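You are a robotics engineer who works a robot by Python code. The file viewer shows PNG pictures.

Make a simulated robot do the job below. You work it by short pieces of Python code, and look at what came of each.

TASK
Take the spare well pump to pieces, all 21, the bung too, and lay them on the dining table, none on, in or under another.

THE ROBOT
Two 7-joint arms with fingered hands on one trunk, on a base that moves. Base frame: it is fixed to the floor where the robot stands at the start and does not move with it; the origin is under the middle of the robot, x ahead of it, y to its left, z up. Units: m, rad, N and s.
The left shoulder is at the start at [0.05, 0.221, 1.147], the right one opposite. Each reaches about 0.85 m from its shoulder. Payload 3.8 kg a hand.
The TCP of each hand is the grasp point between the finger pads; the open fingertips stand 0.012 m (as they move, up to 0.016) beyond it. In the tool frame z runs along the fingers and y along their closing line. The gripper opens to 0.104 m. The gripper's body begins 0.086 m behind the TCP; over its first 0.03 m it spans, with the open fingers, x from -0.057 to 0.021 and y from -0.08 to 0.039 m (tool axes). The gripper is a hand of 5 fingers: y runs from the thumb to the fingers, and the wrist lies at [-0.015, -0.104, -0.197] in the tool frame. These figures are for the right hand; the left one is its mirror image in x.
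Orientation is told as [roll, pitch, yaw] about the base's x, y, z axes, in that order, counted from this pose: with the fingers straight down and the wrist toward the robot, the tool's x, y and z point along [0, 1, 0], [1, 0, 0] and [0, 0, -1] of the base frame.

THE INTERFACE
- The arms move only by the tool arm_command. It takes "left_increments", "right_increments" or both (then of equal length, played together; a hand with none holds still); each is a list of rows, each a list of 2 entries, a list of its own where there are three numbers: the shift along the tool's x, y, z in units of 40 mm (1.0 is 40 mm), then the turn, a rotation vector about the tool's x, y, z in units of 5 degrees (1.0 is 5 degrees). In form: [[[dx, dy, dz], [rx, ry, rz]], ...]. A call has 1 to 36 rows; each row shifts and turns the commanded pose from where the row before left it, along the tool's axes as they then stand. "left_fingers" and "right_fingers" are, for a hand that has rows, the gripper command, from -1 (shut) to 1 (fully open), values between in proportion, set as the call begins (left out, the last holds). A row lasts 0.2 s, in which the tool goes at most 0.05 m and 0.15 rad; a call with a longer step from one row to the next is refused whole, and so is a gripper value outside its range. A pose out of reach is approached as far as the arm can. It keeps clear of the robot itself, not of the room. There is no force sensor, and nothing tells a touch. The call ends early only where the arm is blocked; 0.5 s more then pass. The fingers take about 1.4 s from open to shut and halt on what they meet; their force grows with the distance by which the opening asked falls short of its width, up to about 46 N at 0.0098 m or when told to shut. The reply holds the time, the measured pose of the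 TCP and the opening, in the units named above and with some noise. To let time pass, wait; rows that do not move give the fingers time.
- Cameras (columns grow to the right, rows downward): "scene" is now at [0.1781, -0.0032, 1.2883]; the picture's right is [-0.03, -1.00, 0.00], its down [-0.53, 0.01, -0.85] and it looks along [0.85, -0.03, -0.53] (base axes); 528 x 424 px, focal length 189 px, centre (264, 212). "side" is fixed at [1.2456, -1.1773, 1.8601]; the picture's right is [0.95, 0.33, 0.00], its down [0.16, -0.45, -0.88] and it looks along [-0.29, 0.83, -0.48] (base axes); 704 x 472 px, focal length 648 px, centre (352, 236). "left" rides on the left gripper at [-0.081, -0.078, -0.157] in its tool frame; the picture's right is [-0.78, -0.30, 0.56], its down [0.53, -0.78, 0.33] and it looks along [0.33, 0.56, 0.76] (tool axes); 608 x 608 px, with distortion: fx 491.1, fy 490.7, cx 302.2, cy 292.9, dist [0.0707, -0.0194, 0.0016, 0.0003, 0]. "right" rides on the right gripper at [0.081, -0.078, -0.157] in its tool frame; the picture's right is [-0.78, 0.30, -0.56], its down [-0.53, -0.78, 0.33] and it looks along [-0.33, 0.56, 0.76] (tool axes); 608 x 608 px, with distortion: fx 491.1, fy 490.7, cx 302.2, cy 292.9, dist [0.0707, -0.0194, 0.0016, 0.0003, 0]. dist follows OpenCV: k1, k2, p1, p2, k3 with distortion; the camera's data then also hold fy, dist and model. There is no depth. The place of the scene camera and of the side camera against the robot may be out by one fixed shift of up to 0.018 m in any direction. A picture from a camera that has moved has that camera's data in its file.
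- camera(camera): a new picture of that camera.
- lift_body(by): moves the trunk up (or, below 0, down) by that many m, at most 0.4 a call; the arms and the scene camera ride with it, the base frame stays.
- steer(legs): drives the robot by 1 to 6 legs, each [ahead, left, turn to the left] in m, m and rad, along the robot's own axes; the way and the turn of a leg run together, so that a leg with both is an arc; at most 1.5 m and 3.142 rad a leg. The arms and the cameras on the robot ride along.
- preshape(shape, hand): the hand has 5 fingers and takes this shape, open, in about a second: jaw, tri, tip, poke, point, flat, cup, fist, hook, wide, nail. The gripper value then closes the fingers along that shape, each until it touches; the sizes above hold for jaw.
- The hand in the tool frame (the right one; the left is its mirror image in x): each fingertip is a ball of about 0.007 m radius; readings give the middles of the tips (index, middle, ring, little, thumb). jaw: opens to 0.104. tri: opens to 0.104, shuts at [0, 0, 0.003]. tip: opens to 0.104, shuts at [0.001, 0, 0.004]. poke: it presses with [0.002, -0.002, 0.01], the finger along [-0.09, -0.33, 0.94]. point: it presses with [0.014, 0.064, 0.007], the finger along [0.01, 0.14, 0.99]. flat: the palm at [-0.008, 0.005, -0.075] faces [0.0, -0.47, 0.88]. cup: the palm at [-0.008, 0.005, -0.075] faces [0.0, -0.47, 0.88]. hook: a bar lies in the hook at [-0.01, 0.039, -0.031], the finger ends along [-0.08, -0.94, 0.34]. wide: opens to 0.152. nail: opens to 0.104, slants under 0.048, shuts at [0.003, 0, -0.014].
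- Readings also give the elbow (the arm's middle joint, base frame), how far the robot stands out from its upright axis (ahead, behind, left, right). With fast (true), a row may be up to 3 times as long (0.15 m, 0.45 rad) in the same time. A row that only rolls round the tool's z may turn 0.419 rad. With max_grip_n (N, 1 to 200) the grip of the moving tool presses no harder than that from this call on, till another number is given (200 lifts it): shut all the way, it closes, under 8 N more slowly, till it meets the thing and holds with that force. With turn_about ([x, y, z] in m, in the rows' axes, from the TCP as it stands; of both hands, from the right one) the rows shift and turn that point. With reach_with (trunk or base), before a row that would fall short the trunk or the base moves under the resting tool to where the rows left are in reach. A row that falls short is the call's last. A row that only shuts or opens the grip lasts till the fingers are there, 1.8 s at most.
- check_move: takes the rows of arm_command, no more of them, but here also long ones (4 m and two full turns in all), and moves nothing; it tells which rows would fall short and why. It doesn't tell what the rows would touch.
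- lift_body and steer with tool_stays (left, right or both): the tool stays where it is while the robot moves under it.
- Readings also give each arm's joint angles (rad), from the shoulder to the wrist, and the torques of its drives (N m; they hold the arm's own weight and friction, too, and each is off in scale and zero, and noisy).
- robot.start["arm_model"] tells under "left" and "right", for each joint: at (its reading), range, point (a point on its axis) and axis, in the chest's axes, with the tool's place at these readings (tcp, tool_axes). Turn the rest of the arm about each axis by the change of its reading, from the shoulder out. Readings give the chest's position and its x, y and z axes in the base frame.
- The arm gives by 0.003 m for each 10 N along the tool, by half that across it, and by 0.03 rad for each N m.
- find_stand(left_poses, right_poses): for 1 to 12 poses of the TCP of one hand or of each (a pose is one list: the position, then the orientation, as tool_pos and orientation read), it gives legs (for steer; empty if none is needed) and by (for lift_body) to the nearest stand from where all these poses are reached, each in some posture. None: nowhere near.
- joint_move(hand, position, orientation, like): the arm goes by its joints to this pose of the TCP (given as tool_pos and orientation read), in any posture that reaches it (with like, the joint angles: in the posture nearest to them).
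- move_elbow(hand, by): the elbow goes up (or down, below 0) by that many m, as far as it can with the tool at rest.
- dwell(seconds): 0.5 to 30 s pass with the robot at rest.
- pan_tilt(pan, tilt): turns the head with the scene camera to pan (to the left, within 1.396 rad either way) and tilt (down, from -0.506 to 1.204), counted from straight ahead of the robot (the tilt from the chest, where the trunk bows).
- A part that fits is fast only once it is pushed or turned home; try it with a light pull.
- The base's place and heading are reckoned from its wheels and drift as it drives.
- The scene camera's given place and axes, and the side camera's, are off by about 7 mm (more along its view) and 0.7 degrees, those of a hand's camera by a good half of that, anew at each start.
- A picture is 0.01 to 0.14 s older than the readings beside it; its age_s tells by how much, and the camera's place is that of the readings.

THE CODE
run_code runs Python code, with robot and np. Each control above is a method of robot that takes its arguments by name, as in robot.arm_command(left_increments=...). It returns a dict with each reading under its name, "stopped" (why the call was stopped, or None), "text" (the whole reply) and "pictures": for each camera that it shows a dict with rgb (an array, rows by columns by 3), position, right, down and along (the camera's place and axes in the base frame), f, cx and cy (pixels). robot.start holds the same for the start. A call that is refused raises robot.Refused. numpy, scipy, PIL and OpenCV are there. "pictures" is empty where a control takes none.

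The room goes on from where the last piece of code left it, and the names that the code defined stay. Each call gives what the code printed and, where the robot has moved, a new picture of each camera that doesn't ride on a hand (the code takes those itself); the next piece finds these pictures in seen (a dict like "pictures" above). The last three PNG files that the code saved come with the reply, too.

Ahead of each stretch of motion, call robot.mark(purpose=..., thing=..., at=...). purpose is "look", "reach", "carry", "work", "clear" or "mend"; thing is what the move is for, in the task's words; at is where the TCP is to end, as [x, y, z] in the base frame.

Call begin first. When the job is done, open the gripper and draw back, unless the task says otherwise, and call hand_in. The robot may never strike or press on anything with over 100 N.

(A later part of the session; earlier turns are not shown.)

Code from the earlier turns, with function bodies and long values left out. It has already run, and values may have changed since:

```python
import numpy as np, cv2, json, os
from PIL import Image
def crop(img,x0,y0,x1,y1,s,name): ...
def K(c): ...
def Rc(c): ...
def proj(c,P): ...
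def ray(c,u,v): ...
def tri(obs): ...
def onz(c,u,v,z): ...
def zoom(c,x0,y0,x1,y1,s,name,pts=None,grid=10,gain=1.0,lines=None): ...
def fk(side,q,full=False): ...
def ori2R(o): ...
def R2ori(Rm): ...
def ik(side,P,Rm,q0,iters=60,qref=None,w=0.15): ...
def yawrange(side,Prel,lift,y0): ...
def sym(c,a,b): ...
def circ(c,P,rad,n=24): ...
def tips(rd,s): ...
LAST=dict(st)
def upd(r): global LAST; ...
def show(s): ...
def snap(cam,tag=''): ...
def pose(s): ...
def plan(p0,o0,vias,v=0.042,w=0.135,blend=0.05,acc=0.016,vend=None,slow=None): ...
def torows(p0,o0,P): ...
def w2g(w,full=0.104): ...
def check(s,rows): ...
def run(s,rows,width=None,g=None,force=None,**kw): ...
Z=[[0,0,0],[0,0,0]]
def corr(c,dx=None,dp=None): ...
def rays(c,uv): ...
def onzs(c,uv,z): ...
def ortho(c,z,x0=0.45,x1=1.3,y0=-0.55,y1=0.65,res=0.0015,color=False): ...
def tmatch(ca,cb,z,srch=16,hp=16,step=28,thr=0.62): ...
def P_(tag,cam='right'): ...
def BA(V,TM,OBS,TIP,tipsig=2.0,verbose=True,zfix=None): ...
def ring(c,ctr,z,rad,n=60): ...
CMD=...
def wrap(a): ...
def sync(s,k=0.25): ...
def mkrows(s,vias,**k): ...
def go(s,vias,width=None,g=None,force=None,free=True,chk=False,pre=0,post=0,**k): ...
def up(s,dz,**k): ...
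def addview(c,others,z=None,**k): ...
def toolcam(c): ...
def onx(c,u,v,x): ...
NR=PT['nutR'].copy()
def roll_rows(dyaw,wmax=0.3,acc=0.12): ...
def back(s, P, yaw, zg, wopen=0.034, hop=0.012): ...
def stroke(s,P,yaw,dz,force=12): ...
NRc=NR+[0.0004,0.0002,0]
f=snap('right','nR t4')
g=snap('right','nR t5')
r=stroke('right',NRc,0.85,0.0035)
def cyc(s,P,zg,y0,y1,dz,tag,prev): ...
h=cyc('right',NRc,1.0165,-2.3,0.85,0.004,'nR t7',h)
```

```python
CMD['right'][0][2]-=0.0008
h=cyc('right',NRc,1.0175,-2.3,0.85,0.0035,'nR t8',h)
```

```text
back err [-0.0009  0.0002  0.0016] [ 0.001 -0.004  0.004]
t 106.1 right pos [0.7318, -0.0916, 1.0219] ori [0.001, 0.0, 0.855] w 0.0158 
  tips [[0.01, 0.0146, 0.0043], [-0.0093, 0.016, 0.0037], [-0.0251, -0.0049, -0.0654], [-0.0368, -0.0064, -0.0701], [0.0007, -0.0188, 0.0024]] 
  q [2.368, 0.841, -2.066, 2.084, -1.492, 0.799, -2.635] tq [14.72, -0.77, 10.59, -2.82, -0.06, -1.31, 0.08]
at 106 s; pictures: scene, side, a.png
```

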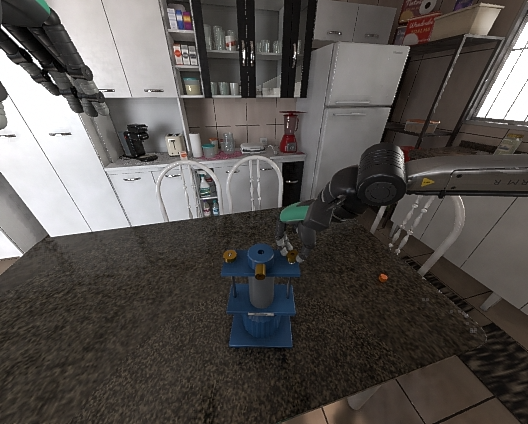

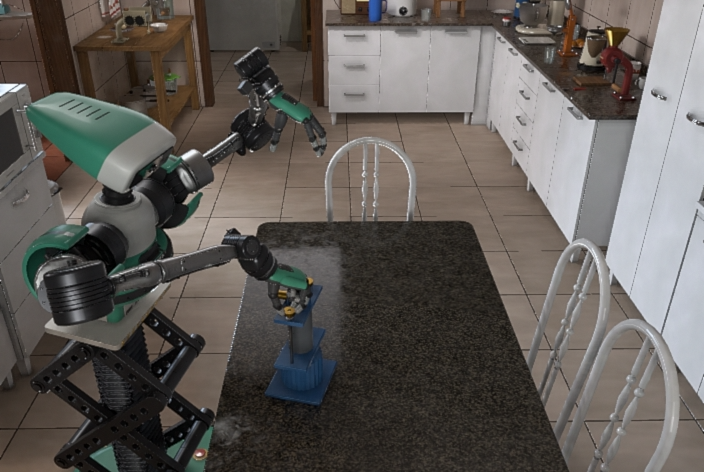

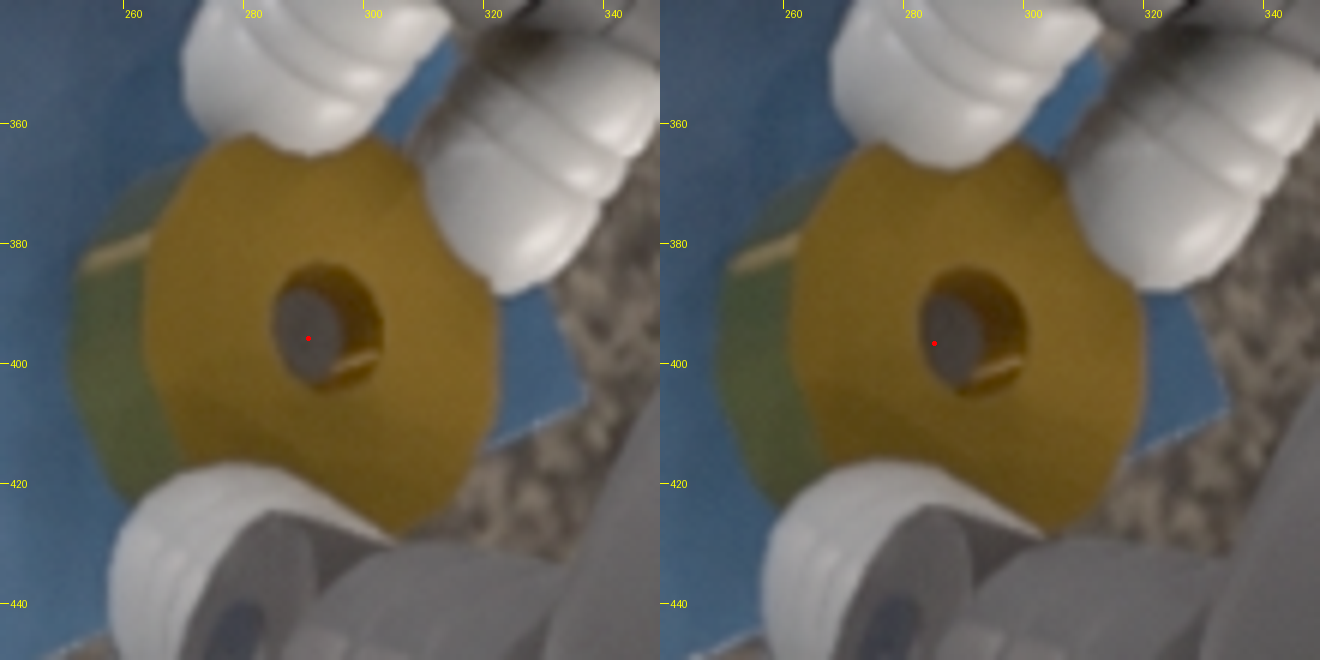

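```python
print(r['text'][-420:])
rows=roll_rows(-6.0,0.35);print(len(rows),check('right',rows))
q=np.array(LAST['right_joint angles']);Chn=np.array(LAST['chest axes']).T;cpn=np.array(LAST['chest position'])
for y in np.arange(0.85,-5.3,-0.4):
    q,e=ik('right',Chn.T@(np.array([NR[0],NR[1],1.02])-cpn),Chn.T@ori2R([0,0,y]),q,30,w=0.05)
    P_t,_,ax,pt=fk('right',q,True)
    print(round(y,2),np.round(q,2),round(e,4),'elbow',np.round(Chn@pt[3]+cpn,2))
```

```text
-0.03, -1.12, 0.09]
right_elbow: [0.5351, -0.4755, 1.2643]
right joints allow a turn about the tool's z of: [5.934, -0.175]
trunk travel left (down, up): [-0.225, 0.231]
robot x, y, heading: [0.2586, -0.0816, 0.119]
stands out: [0.526, 0.386, 0.519, 0.495]
chest position: [0.271, -0.0823, 1.1528]
chest axes: [[0.9832, 0.1154, -0.1416], [-0.1166, 0.9932, 0.0], [0.1406, 0.0165, 0.9899]]
head pan, tilt: [-0.028, 0.422]
20 every row is in reach
right fingertips at the last pose, as now bent (base frame): [[0.728, -0.073, 1.019], [0.745, -0.081, 1.02], [0.751, -0.106, 1.089], [0.761, -0.112, 1.094], [0.722, -0.107, 1.021]]
0.85 [ 2.23  0.88 -1.91  2.09 -1.57  0.89 -2.62] 0.0 elbow [ 0.54 -0.48  1.24]
0.45 [ 2.21  0.82 -1.87  2.15 -1.82  1.11 -2.04] 0.0 elbow [ 0.55 -0.47  1.25]
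0.05 [ 2.2   0.69 -1.83  2.14 -1.88  1.38 -1.59] 0.0 elbow [ 0.57 -0.43  1.25]
-0.35 [ 2.21  0.54 -1.84  2.04 -1.8   1.6  -1.21] 0.0 elbow [ 0.59 -0.39  1.27]
-0.75 [ 2.24  0.38 -1.89  1.89 -1.63  1.75 -0.89] 0.0 elbow [ 0.59 -0.35  1.28]
-1.15 [ 2.27  0.25 -1.97  1.7  -1.41  1.83 -0.6 ] 0.0 elbow [ 0.59 -0.31  1.29]
-1.55 [ 2.27  0.15 -2.04  1.51 -1.18  1.9  -0.34] 0.0 elbow [ 0.59 -0.28  1.29]
-1.95 [ 2.24  0.1  -2.09  1.33 -0.97  1.96 -0.07] 0.0 elbow [ 0.59 -0.27  1.28]
-2.35 [ 2.2   0.09 -2.12  1.2  -0.78  1.98  0.23] 0.0013 elbow [ 0.6  -0.27  1.27]
-2.75 [ 2.15  0.16 -2.08  1.14 -0.65  1.95  0.58] 0.0 elbow [ 0.61 -0.29  1.26]
-3.15 [ 2.11  0.27 -2.01  1.17 -0.57  1.83  0.94] 0.0 elbow [ 0.61 -0.32  1.25]
-3.55 [ 2.09  0.42 -1.95  1.29 -0.55  1.64  1.3 ] 0.0 elbow [ 0.61 -0.36  1.24]
-3.95 [ 2.09  0.58 -1.91  1.46 -0.6   1.4   1.66] 0.0 elbow [ 0.6  -0.4   1.23]
-4.35 [ 2.12  0.72 -1.9   1.65 -0.71  1.15  2.05] 0.0 elbow [ 0.58 -0.44  1.23]
-4.75 [ 2.21  0.82 -1.96  1.84 -0.9   0.91  2.52] 0.0 elbow [ 0.56 -0.47  1.24]
-5.15 [ 2.6   0.7  -2.39  2.   -0.91  0.57  2.97] 0.0024 elbow [ 0.52 -0.45  1.32]
at 106 s; pictures: scene, side
```

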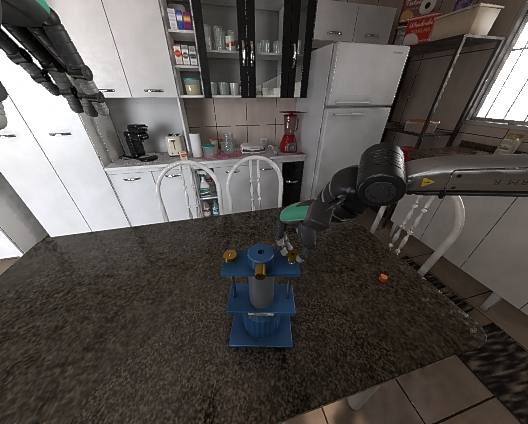

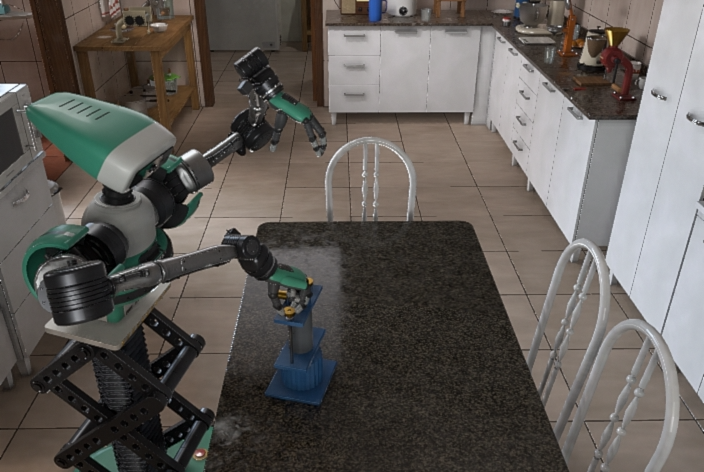

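```python
def stroke(s,P,yaw,dz,force=12,wmax=0.25):
    run(s,[Z],g=-1,force=force)
    p0,o0=CMD[s];rr=roll_rows(yaw-o0[2],wmax,0.08);n=len(rr)
    d=ori2R(o0).T@(np.array([0,0,dz]))/0.04
    h=n//3
    rows=rr[:h]+[[[0,0,float(d[2]*0.3)],[0,0,rr[h][1][2]*0.55]]]
    rows=[[[0,0,float(d[2]/n)],x[1]] for x in rr]
    try: r=run(s,rows)
    except robot.Refused as ex:
        print('refused with z shift:',str(ex)[:150])
        rows=[[[0,0,float(d[2]*0.35)],rr[0][1]]]+rr[1:-1]+[[[0,0,float(d[2]*0.65)],rr[-1][1]]]
        r=run(s,rows)
    CMD[s]=[p0+[0,0,dz],np.array([o0[0],o0[1],yaw])]
    e=np.array(LAST[s+'_tool_pos'])-CMD[s][0];eo=wrap(np.array(LAST[s+'_orientation'])-CMD[s][1]);print('stroke err',e,eo)
    if r.get('stopped') or np.linalg.norm(e)>0.005 or abs(eo).max()>0.04: print(r['text']);sync(s,1);raise RuntimeError('off')
    return r
def back(s,P,yaw,zg,wopen=0.033,hop=0.011):
    run(s,[Z],width=wopen)
    p0,o0=CMD[s]
    # once the pull is gone the reading shows the commanded pose again
    sync(s,0.5);p0,o0=CMD[s]
    p1=np.array([P[0],P[1],zg+hop]);o1=np.array([0,0,o0[2]-0.1]);o2=np.array([0,0,yaw+0.1])
    A=plan(p0,o0,[(p1,o1)],acc=0.03);B=plan(p1,o2,[([P[0],P[1],zg],[0,0,yaw])],acc=0.008)
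    rows=torows(p0,o0,A)+roll_rows(o2[2]-o1[2],0.33)+torows(p1,o2,B)
    r=run(s,rows);CMD[s]=[np.array([P[0],P[1],zg]),np.array([0,0,yaw])]
    e=np.array(LAST[s+'_tool_pos'])-CMD[s][0];eo=wrap(np.array(LAST[s+'_orientation'])-CMD[s][1]);print('back err',e,eo)
    if r.get('stopped') or np.linalg.norm(e)>0.004 or abs(eo).max()>0.03: print(r['text']);raise RuntimeError('off')
h=cyc('right',NRc,1.0185,-4.64,0.85,0.0038,'nR t9',h)
```

```text
back err [-0.0003  0.0007  0.0005] [ 0.     -0.003   0.0028]
stroke err [-0.0003  0.0005  0.0013] [-0.001  0.002  0.   ]
t 119.7 right pos [0.7305, -0.0911, 1.0236] ori [-0.001, 0.002, 0.85] w 0.0182 
  tips [[0.0092, 0.0135, 0.0035], [-0.0096, 0.0166, 0.0041], [-0.025, -0.0046, -0.0667], [-0.0373, -0.0048, -0.0712], [0.0002, -0.0181, 0.0033]] 
  q [2.234, 0.88, -1.915, 2.084, -1.559, 0.894, -2.621] tq [12.61, -0.06, 8.11, -3.04, -0.55, -0.26, -0.11]
at 120 s; pictures: scene, side, a.png
```

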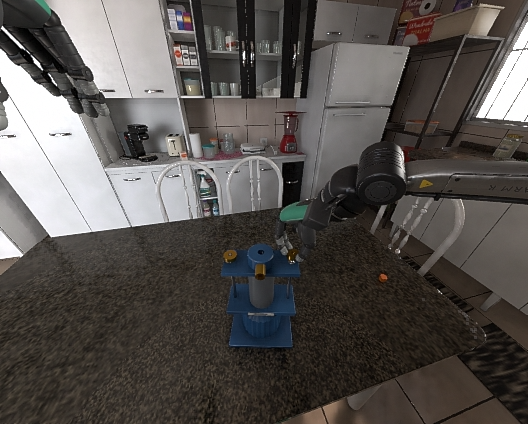

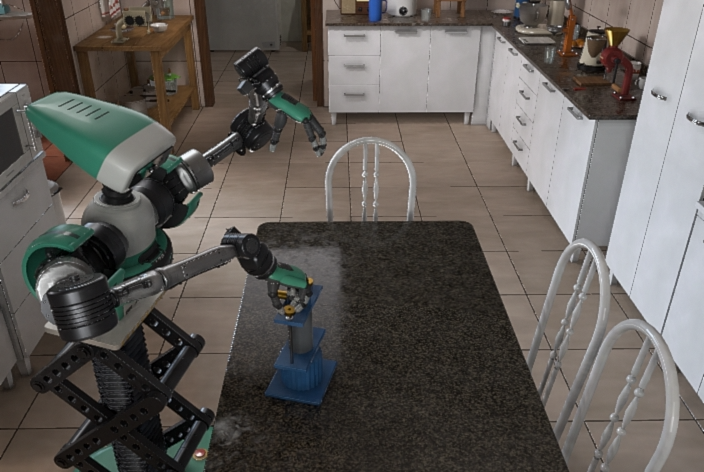

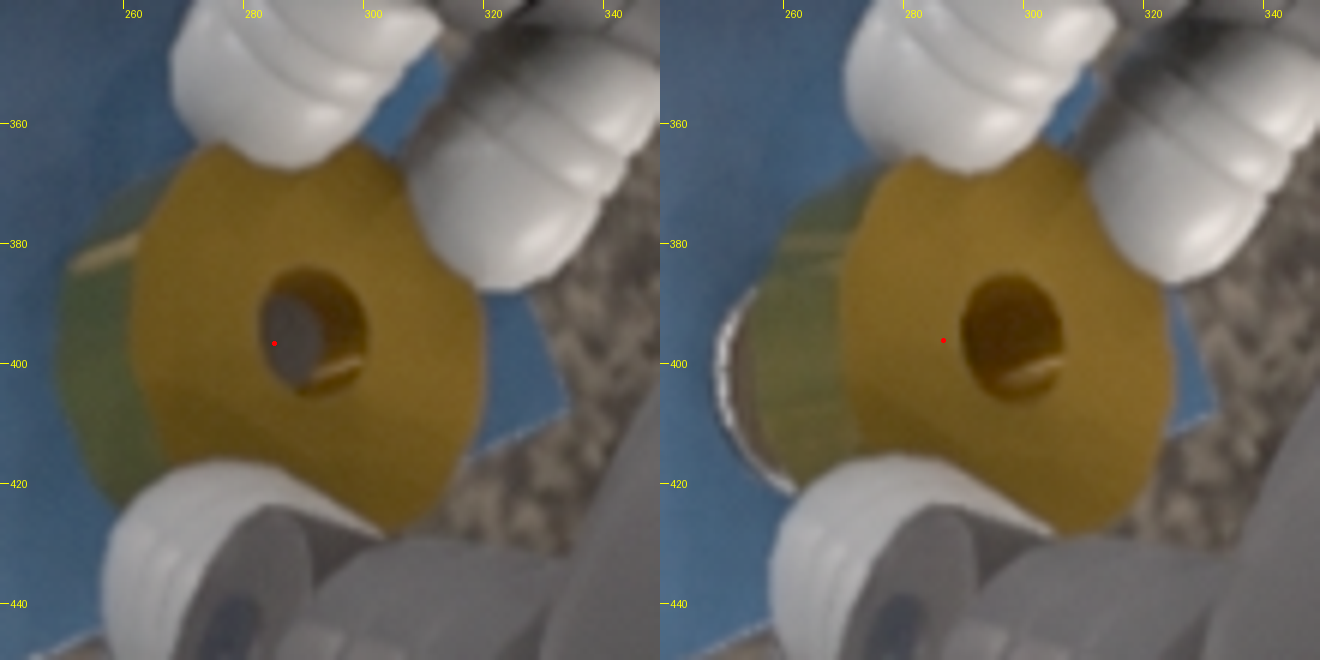

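```python
robot.mark(purpose='carry',thing='right thumb nut',at=[0.90,-0.33,0.78])
sync('right',0.5)
r=up('right',0.035,v=0.015,slow=((0.008,0.005),(0,0)),g=-1,force=8);show('right')
a=snap('right','nR up');s1=snap('side','nR up');c1=snap('scene','nR up')
zoom(a,120,280,400,520,4,'a.png',grid=20,gain=1.3)
Image.fromarray(np.hstack([np.asarray(zoom(s1,260,275,320,335,12,'b.png',grid=10,gain=1.4)),np.asarray(zoom(c1,260,215,320,275,12,'b.png',grid=10,gain=1.4))])).save('b.png')
```

```text
t 120.8 right pos [0.7287, -0.0904, 1.0595] ori [-0.002, 0.003, 0.847] w 0.0198 
  tips [[0.0086, 0.0154, 0.0031], [-0.0096, 0.0166, 0.0041], [-0.025, -0.0046, -0.0667], [-0.0373, -0.0048, -0.0712], [-0.0018, -0.019, 0.0035]] 
  q [2.292, 0.869, -1.88, 2.047, -1.459, 0.949, -2.665] tq [12.92, -1.83, 8.52, -2.44, -0.15, -0.65, -0.02]
at 121 s; pictures: scene, side, a.png, b.png
```

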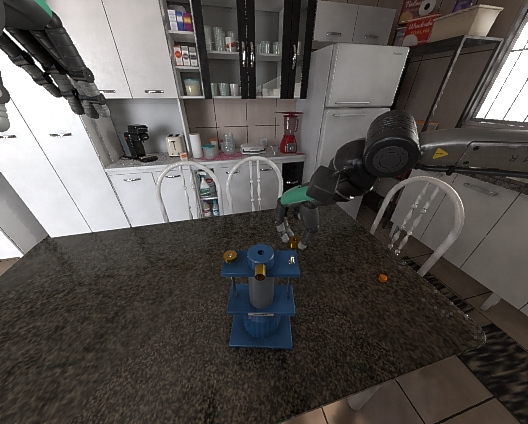

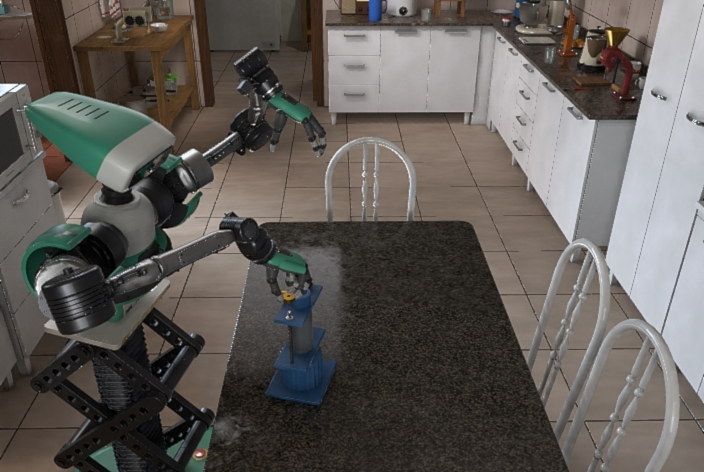

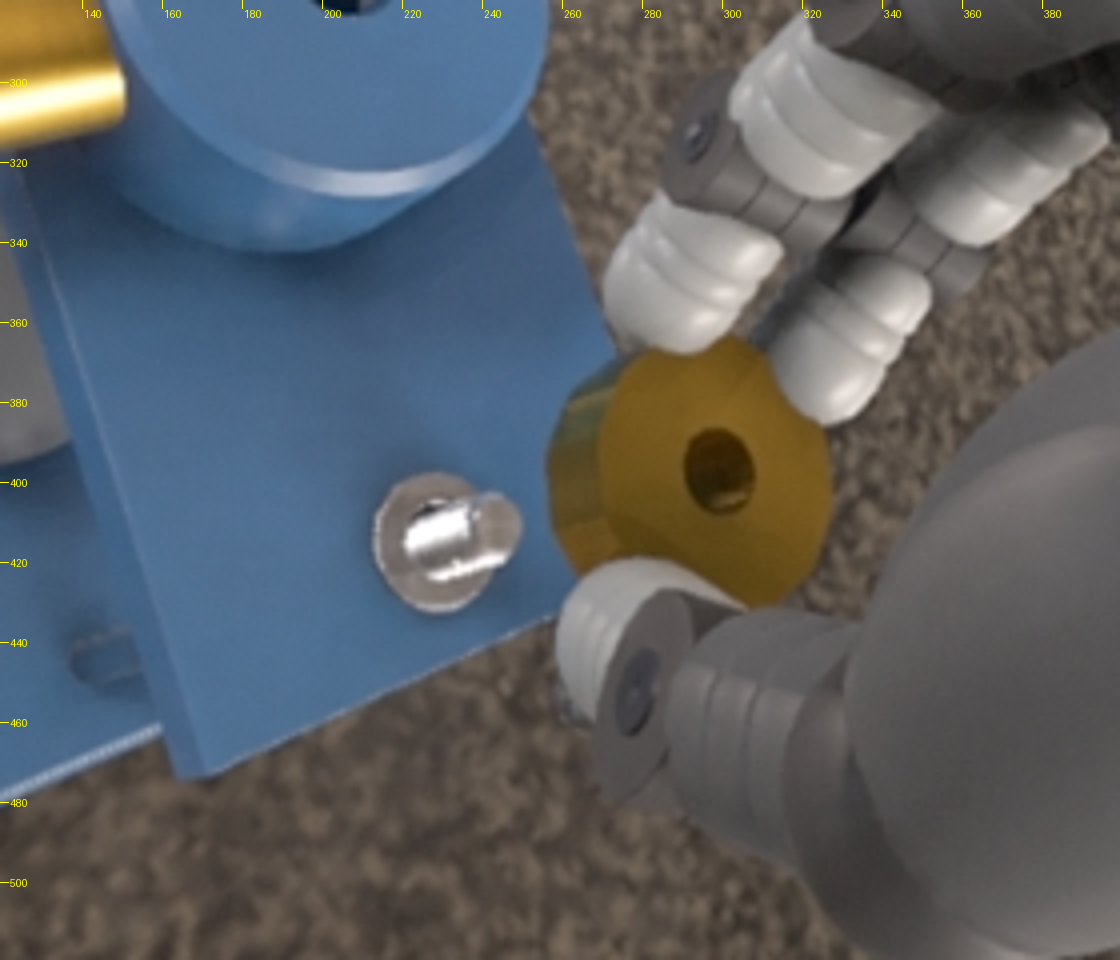

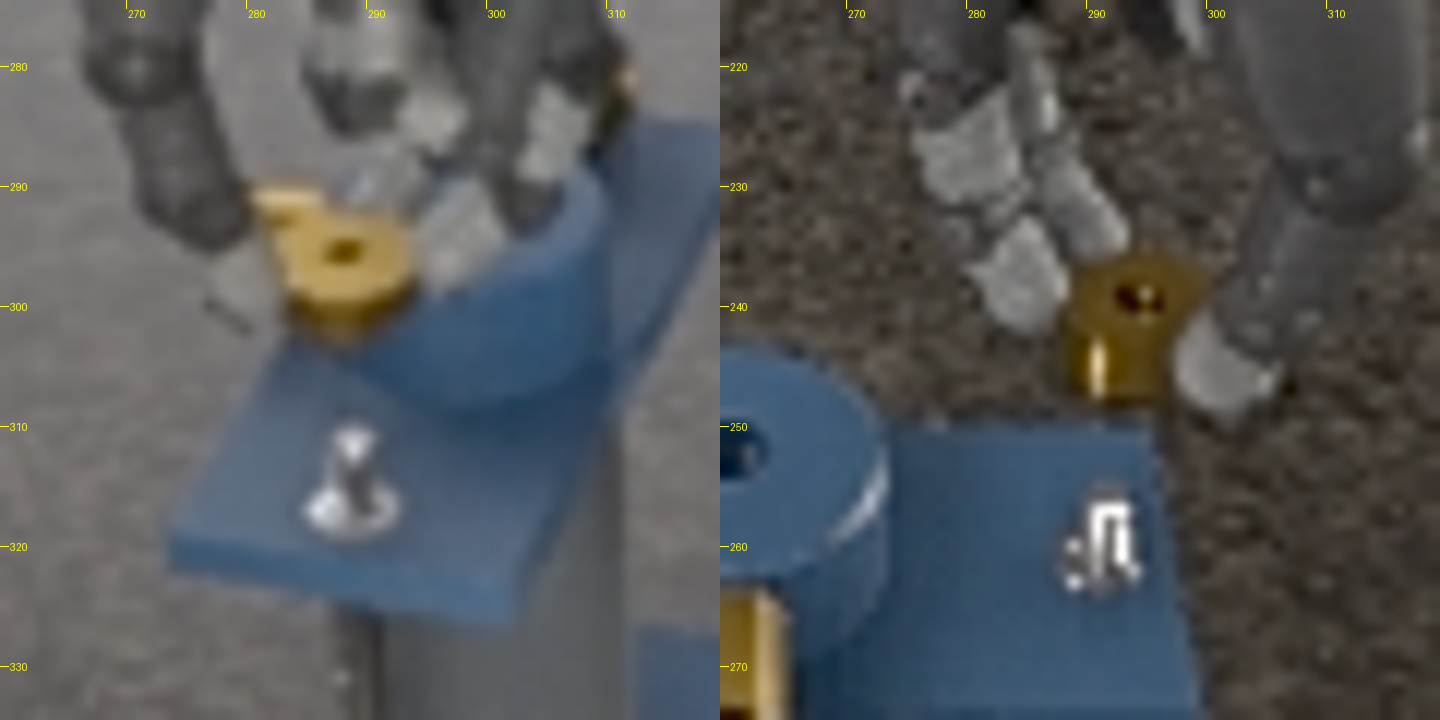

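```python
tc=toolcam(a)
def ony(c,u,v,y):
    o,d=ray(c,u,v);return o+d*(y-o[1])/d[1]
print('nut top in tool',onx(tc,299,397,-0.0005),ony(tc,299,397,-0.001))
WRa=a
print('washer',onz(corr(a),228.5,414.7,0.9975),'rod tip',onz(corr(a),243,410.5,NR[2]))
r=go('right',[([0.80,-0.22,1.06],[0,0,0.5]),([0.905,-0.335,0.87],[0,0,0.0]),([0.905,-0.335,0.7748],None)],chk=True,blend=0.1,slow=((0,0),(0.008,0.005)),free=False);show('right')
b=snap('right','nR down')
zoom(b,200,300,400,500,5,'a.png',grid=20,gain=1.5)
```

```text
nut top in tool [-0.0005 -0.0028 -0.0066] [-0.0024 -0.001  -0.0029]
washer [ 0.7328 -0.0905  0.9975] rod tip [ 0.7316 -0.0908  1.0145]
t 124.3 right pos [0.9058, -0.3359, 0.777] ori [0.004, -0.007, 0.0] w 0.0193 
  tips [[0.0088, 0.0139, 0.0032], [-0.0096, 0.0166, 0.0041], [-0.025, -0.0046, -0.0667], [-0.0373, -0.0048, -0.0712], [-0.0012, -0.0186, 0.0031]] 
  q [1.765, 0.939, -2.147, 1.482, -2.166, 0.595, -2.026] tq [12.81, -0.37, 6.62, -0.2, -0.34, -0.22, 0.08]
at 124 s; pictures: scene, side, a.png
```

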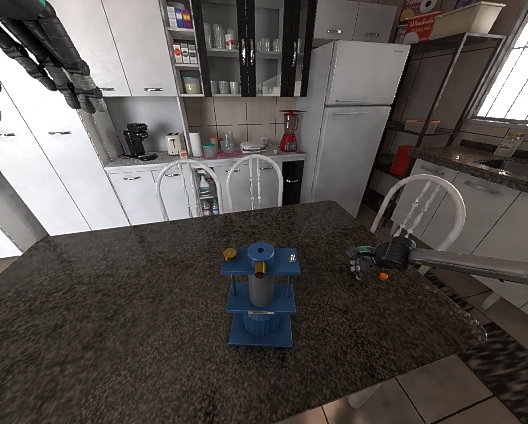

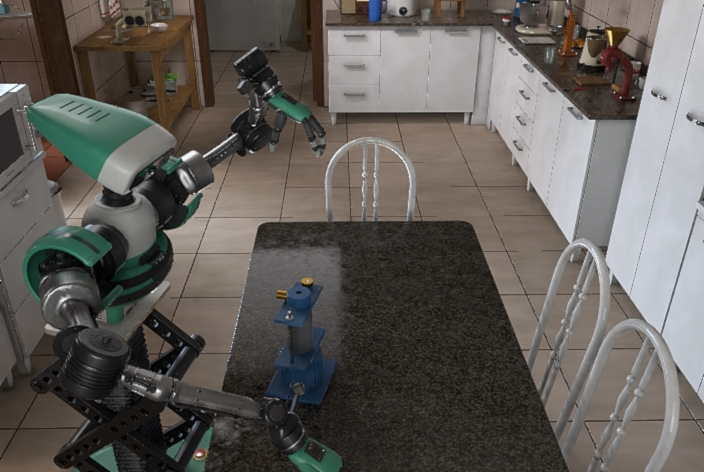

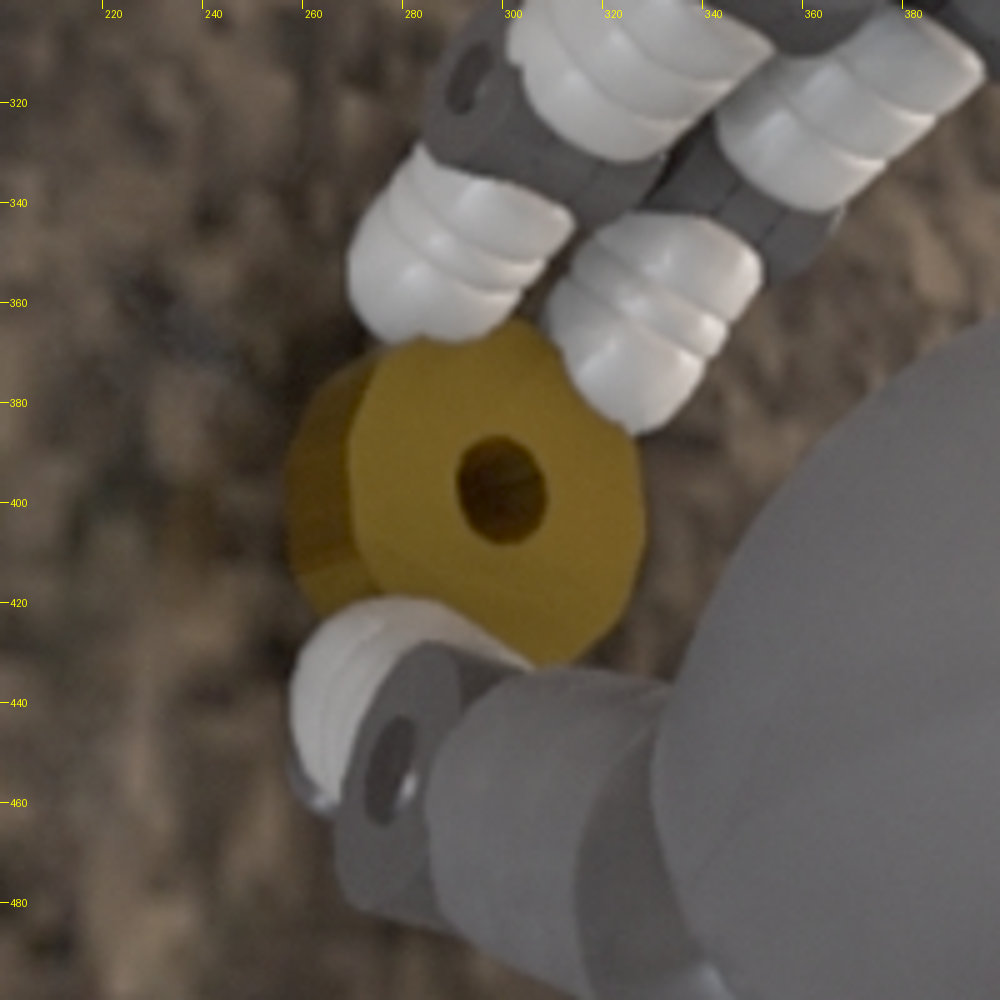

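```python
robot.mark(purpose='clear',thing='right thumb nut',at=[0.89,-0.32,0.86])
r=run('right',[Z],width=0.044);sync('right',0.5)
r=go('right',[([0.905,-0.335,0.82],None),([0.885,-0.31,0.875],None)])
c=snap('right','nR left')
robot.mark(purpose='reach',thing='right washer',at=[0.7316,-0.091,0.99])
r=upd(robot.preshape(shape='nail',hand='right'));show('right')
r=go('right',[([0.81,-0.24,1.06],[0,0,0.05]),([0.7316,-0.091,1.06],[0,0,0.08]),([0.7316,-0.091,1.03],None)],width=0.028,blend=0.06);show('right')
a=snap('right','wR0')
zoom(c,0,0,608,608,1.2,'b.png',grid=40)
zoom(a,100,230,450,560,3.5,'a.png',grid=20,gain=1.3,lines=[circ(corr(a),p,0.007) for p in tips(LAST,'right')])
```

```text
t 128.5 right pos [0.8845, -0.3085, 0.8758] ori [0.004, -0.003, -0.001] w 0.0979 
  tips [[0.0002, 0.0571, 0.0036], [-0.0091, -0.0041, -0.0447], [-0.0248, -0.0071, -0.056], [-0.0365, -0.0082, -0.0619], [0.0008, -0.059, 0.0014]] 
  q [1.948, 1.038, -2.089, 1.712, -2.079, 0.829, -2.084] tq [13.69, -1.75, 8.45, -0.63, -0.4, -0.31, 0.03]
t 131.8 right pos [0.7307, -0.089, 1.0301] ori [-0.004, 0.003, 0.078] w 0.0284 
  tips [[0.0015, 0.0216, -0.0135], [-0.0095, -0.0035, -0.0468], [-0.025, -0.0067, -0.0554], [-0.0363, -0.0088, -0.0615], [0.0017, -0.0222, -0.0148]] 
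  q [2.25, 0.682, -1.855, 2.119, -1.831, 1.344, -1.632] tq [12.21, 0.24, 7.55, -2.16, -0.73, -0.09, 0.09]
at 132 s; pictures: scene, side, b.png, a.png
```

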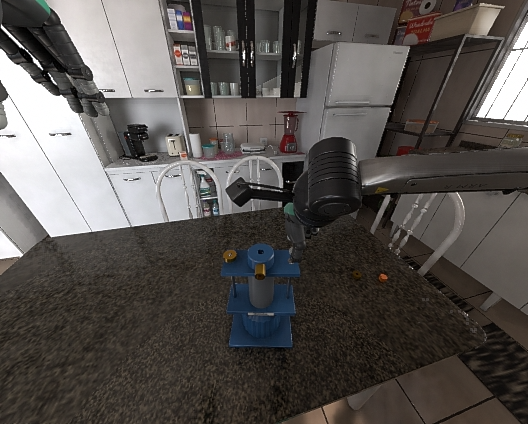

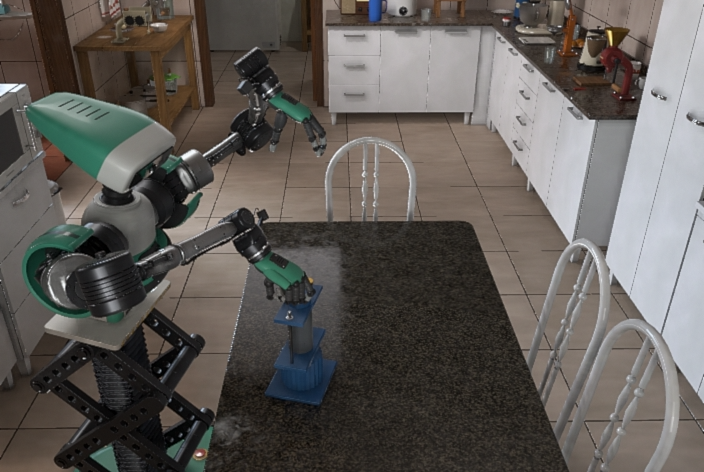

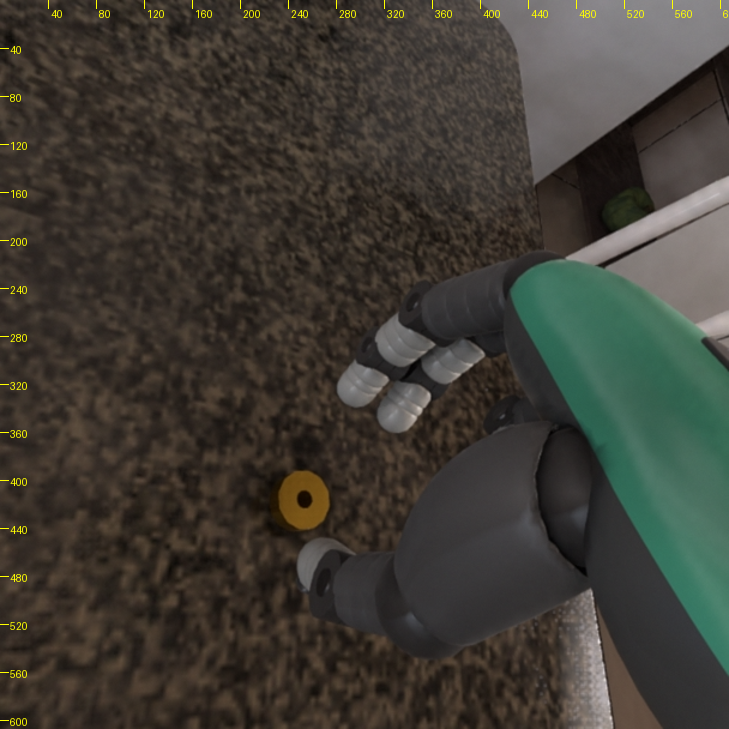

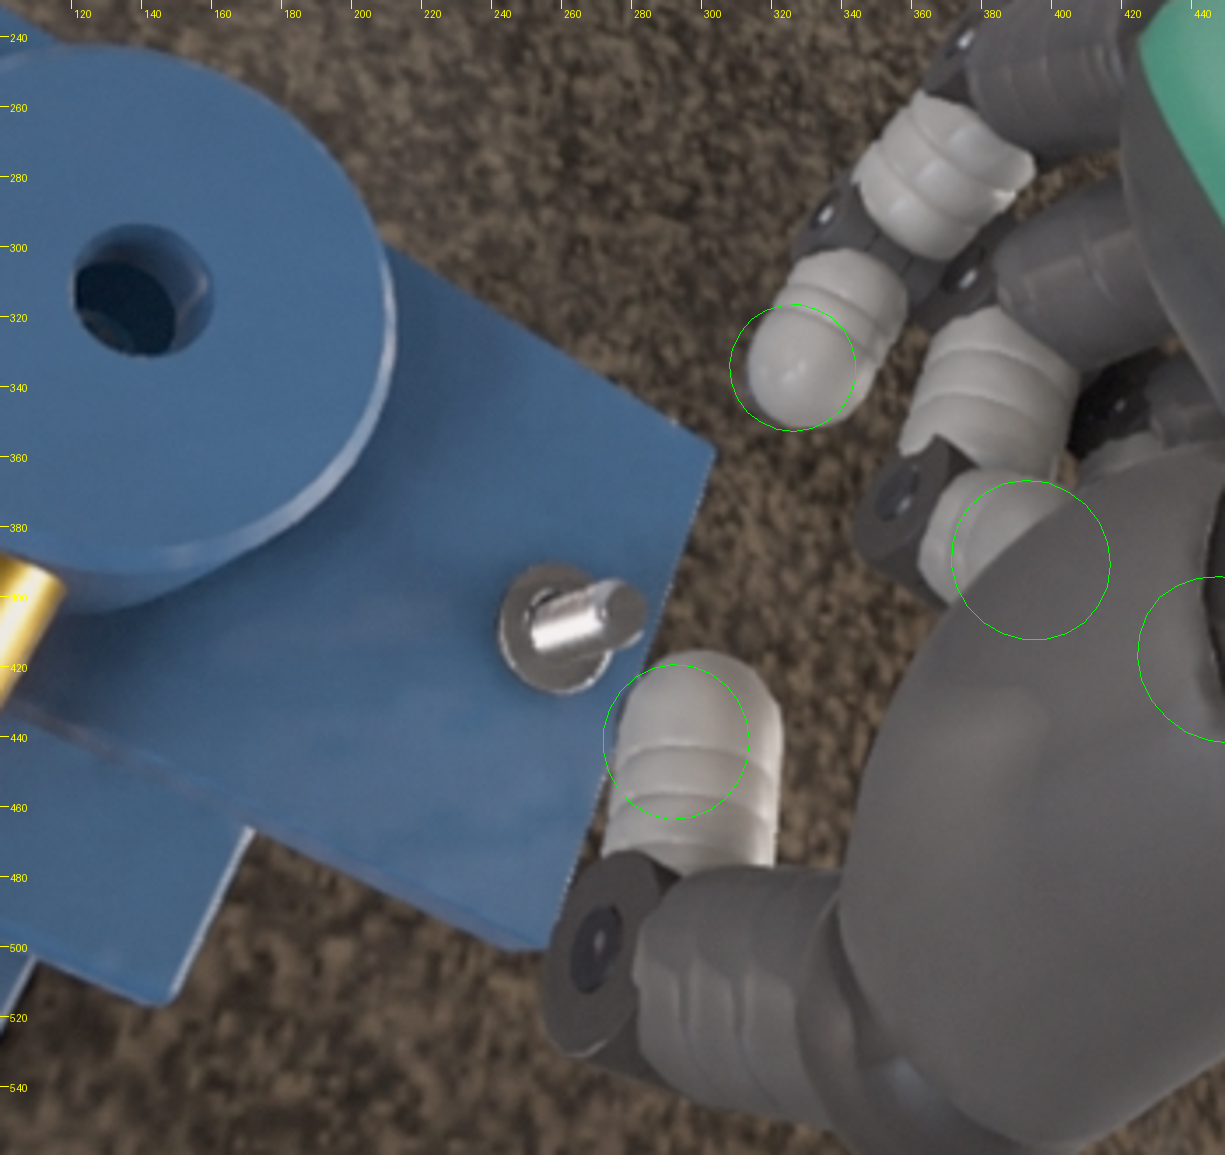

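```python
def onaxis(c,u,v,xy):
    o,d=ray(c,u,v);t=np.dot(np.asarray(xy)[:2]-o[:2],d[:2])/np.dot(d[:2],d[:2]);return o+d*t
ca=corr(a);cw=corr(WRa)
rt=onz(ca,277.7,404.3,NR[2]);print('rod',rt,'washer',onaxis(ca,258.5,408.7,rt))
rt2=onz(cw,243,410.5,NR[2]);print('rod',rt2,'washer',onaxis(cw,228.5,414.7,rt2))
print(tri([(ca,258.5,408.7),(cw,228.5,414.7)]),tri([(ca,277.7,404.3),(cw,243,410.5)]))
print('washer dia',np.linalg.norm(onz(ca,256,390.5,0.9975)-onz(ca,261,427,0.9975)))
print('hole',onz(ca,140,312,1.0233))
```

```text
rod [ 0.7302 -0.092   1.0145] washer [ 0.7306 -0.0916  0.9988]
rod [ 0.7316 -0.0908  1.0145] washer [ 0.7316 -0.0905  0.9998]
(array([ 0.7298, -0.0905,  1.002 ]), [0.0005, 0.0005]) (array([ 0.7292, -0.0908,  1.0177]), [0.0005, 0.0005])
washer dia 0.015662168637012707
hole [ 0.7253 -0.0255  1.0233]
at 132 s; pictures: none, as the robot has not moved
```

```python
sync('right',0.4)
r=go('right',[([0.7305,-0.0932,0.9895],[0,0,0.08])],width=0.026,slow=((0,0),(0.009,0.003)),free=False);show('right')
a=snap('right','wR1')
r=run('right',[Z],g=-1,force=5);show('right')
b=snap('right','wR2')
Image.fromarray(np.hstack([np.asarray(zoom(k,240,300,380,500,5,'a.png',grid=20,gain=1.4)) for k in (a,b)])).save('a.png')
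```

```text
t 133.5 right pos [0.7317, -0.0934, 0.9904] ori [-0.002, 0.003, 0.078] w 0.0271 
  tips [[0.0022, 0.0198, -0.0133], [-0.0095, -0.0035, -0.0468], [-0.025, -0.0067, -0.0554], [-0.0363, -0.0088, -0.0615], [0.002, -0.0213, -0.0145]] 
  q [2.204, 0.686, -1.93, 2.152, -1.932, 1.292, -1.567] tq [12.98, -0.68, 7.7, -1.34, -0.71, 0.09, 0.04]
t 135.8 right pos [0.7312, -0.0937, 0.9911] ori [-0.002, 0.003, 0.078] w 0.0047 
  tips [[0.0045, 0.0084, -0.0142], [-0.0076, -0.0014, -0.055], [-0.0253, -0.0073, -0.0628], [-0.0384, -0.0053, -0.0695], [0.003, -0.0108, -0.0152]] 
  q [2.204, 0.686, -1.93, 2.152, -1.932, 1.292, -1.567] tq [11.67, -1.3, 7.39, -0.67, -0.02, 0.09, -0.04]
at 136 s; pictures: scene, side, a.png
```

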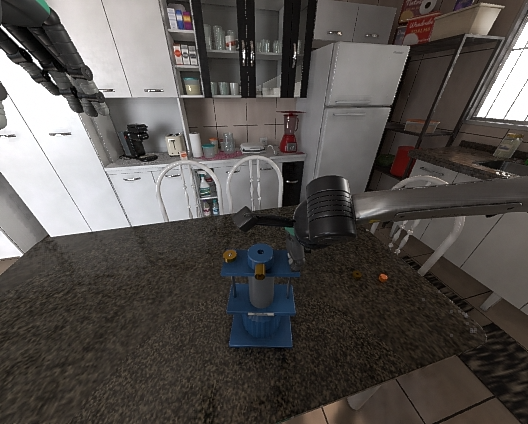

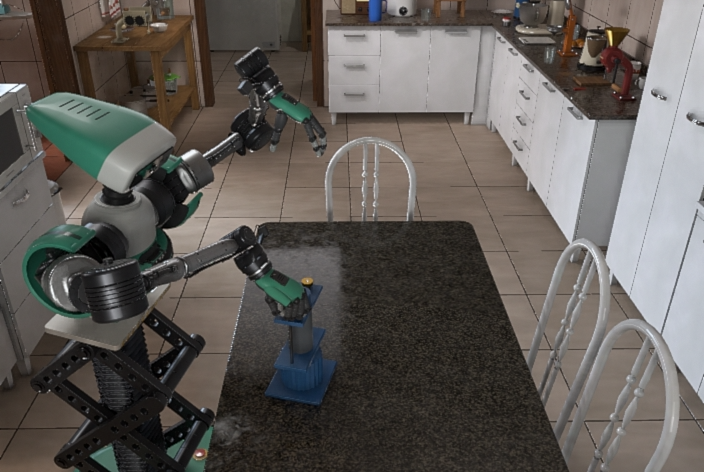

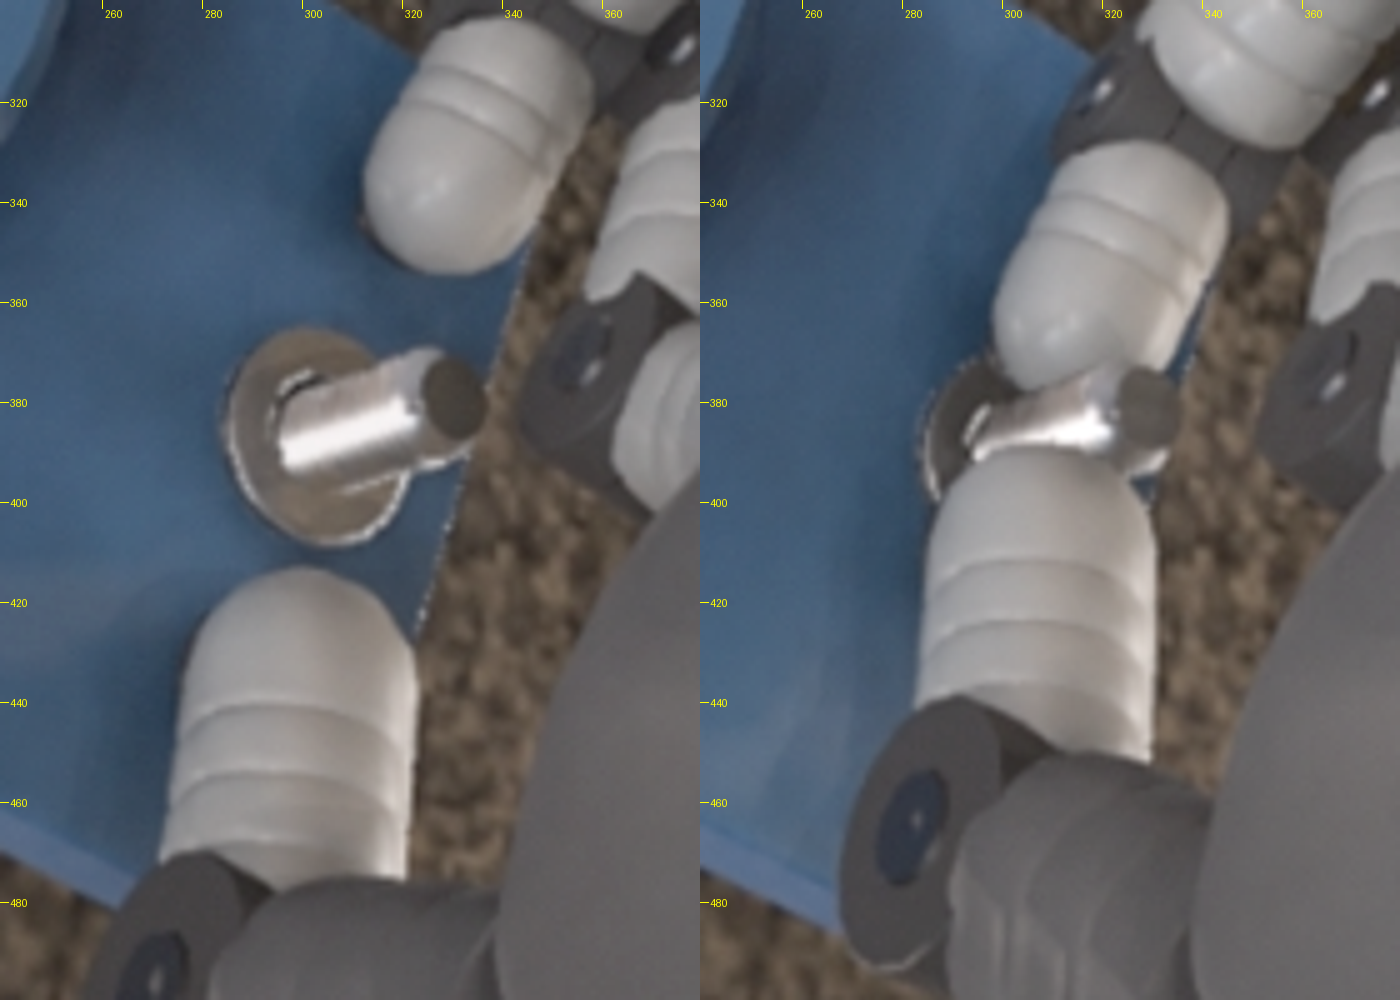

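```python
robot.mark(purpose='carry',thing='right washer',at=[0.915,-0.255,0.76])
r=up('right',0.010,v=0.005,free=False);show('right')
c=snap('right','wR3');s1=snap('side','wR3')
Image.fromarray(np.hstack([np.asarray(zoom(k,240,300,380,500,5,'a.png',grid=20,gain=1.4)) for k in (b,c)])).save('a.png')
```

```text
t 136.8 right pos [0.7317, -0.0932, 0.9994] ori [-0.004, 0.003, 0.078] w 0.0032 
  tips [[0.0041, 0.0079, -0.0129], [-0.008, -0.0017, -0.0553], [-0.0242, -0.0071, -0.064], [-0.0384, -0.0053, -0.0695], [0.0026, -0.0112, -0.0158]] 
  q [2.217, 0.688, -1.915, 2.147, -1.908, 1.302, -1.583] tq [13.65, -0.06, 8.61, -1.41, -0.42, 0.15, 0.0]
at 137 s; pictures: scene, side, a.png
```

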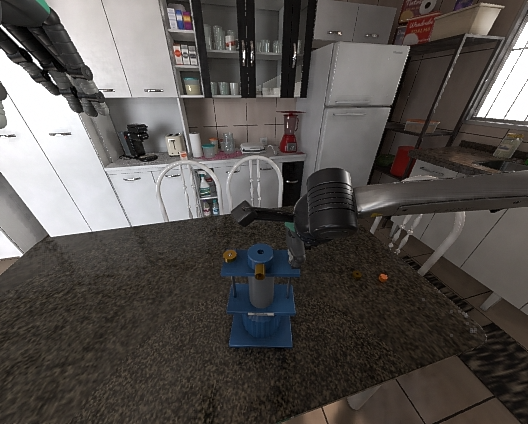

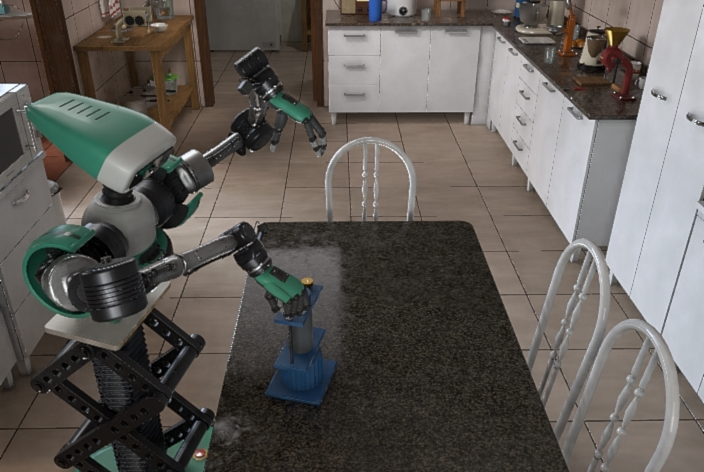

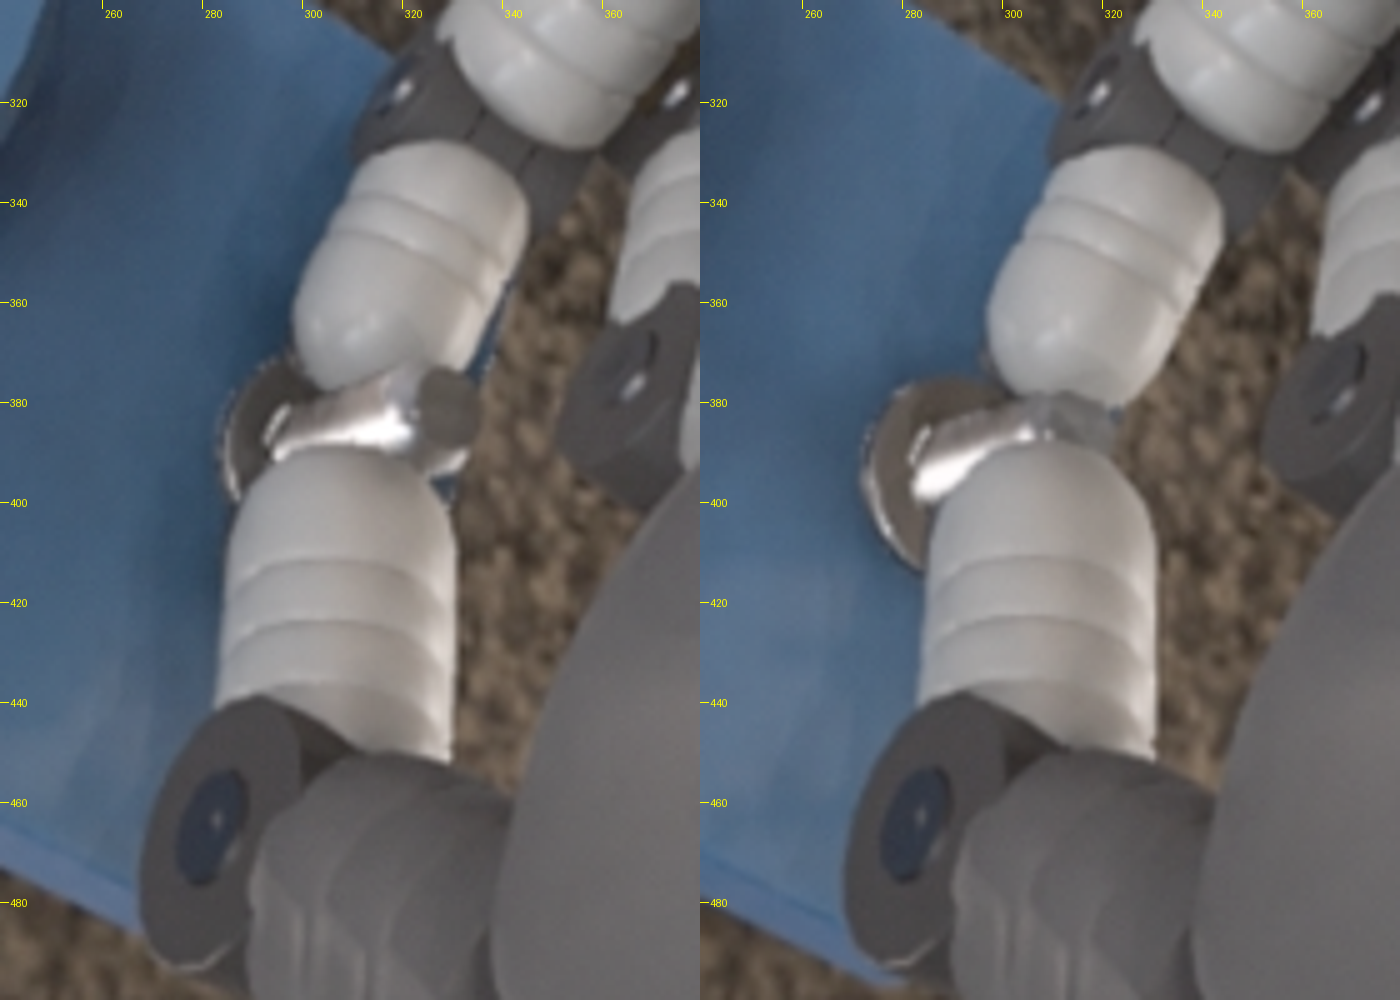

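```python
robot.mark(purpose='mend',thing='right washer',at=[0.7305,-0.0935,0.9865])
r=run('right',[Z],width=0.026)
r=go('right',[([0.7298,-0.0935,0.9862],[0,0,0.08])],v=0.006,slow=((0,0),(0.005,0.003)),free=False);show('right')
a=snap('right','wR4')
r=run('right',[Z],g=-1,force=5);show('right')
b=snap('right','wR5')
Image.fromarray(np.hstack([np.asarray(zoom(k,240,300,380,500,5,'a.png',grid=20,gain=1.4)) for k in (a,b)])).save('a.png')
```

```text
t 139.6 right pos [0.7307, -0.0938, 0.9886] ori [-0.002, -0.002, 0.077] w 0.0263 
  tips [[0.0022, 0.0195, -0.0141], [-0.0091, -0.004, -0.0472], [-0.025, -0.0071, -0.057], [-0.0361, -0.0083, -0.0614], [0.0021, -0.0205, -0.0153]] 
  q [2.197, 0.689, -1.929, 2.157, -1.941, 1.292, -1.564] tq [10.71, -0.77, 6.2, -1.31, -0.28, 0.06, -0.04]
t 140.3 right pos [0.731, -0.0941, 0.9884] ori [-0.001, -0.001, 0.076] w 0.0146 
  tips [[0.0026, 0.0124, -0.0139], [-0.0091, -0.004, -0.0472], [-0.0248, -0.0074, -0.0549], [-0.0361, -0.0083, -0.0614], [0.002, -0.0145, -0.0151]] 
  q [2.197, 0.689, -1.929, 2.159, -1.944, 1.293, -1.56] tq [10.4, -1.5, 5.98, -0.85, -0.06, -0.19, -0.02]
at 141 s; pictures: scene, side, a.png
```

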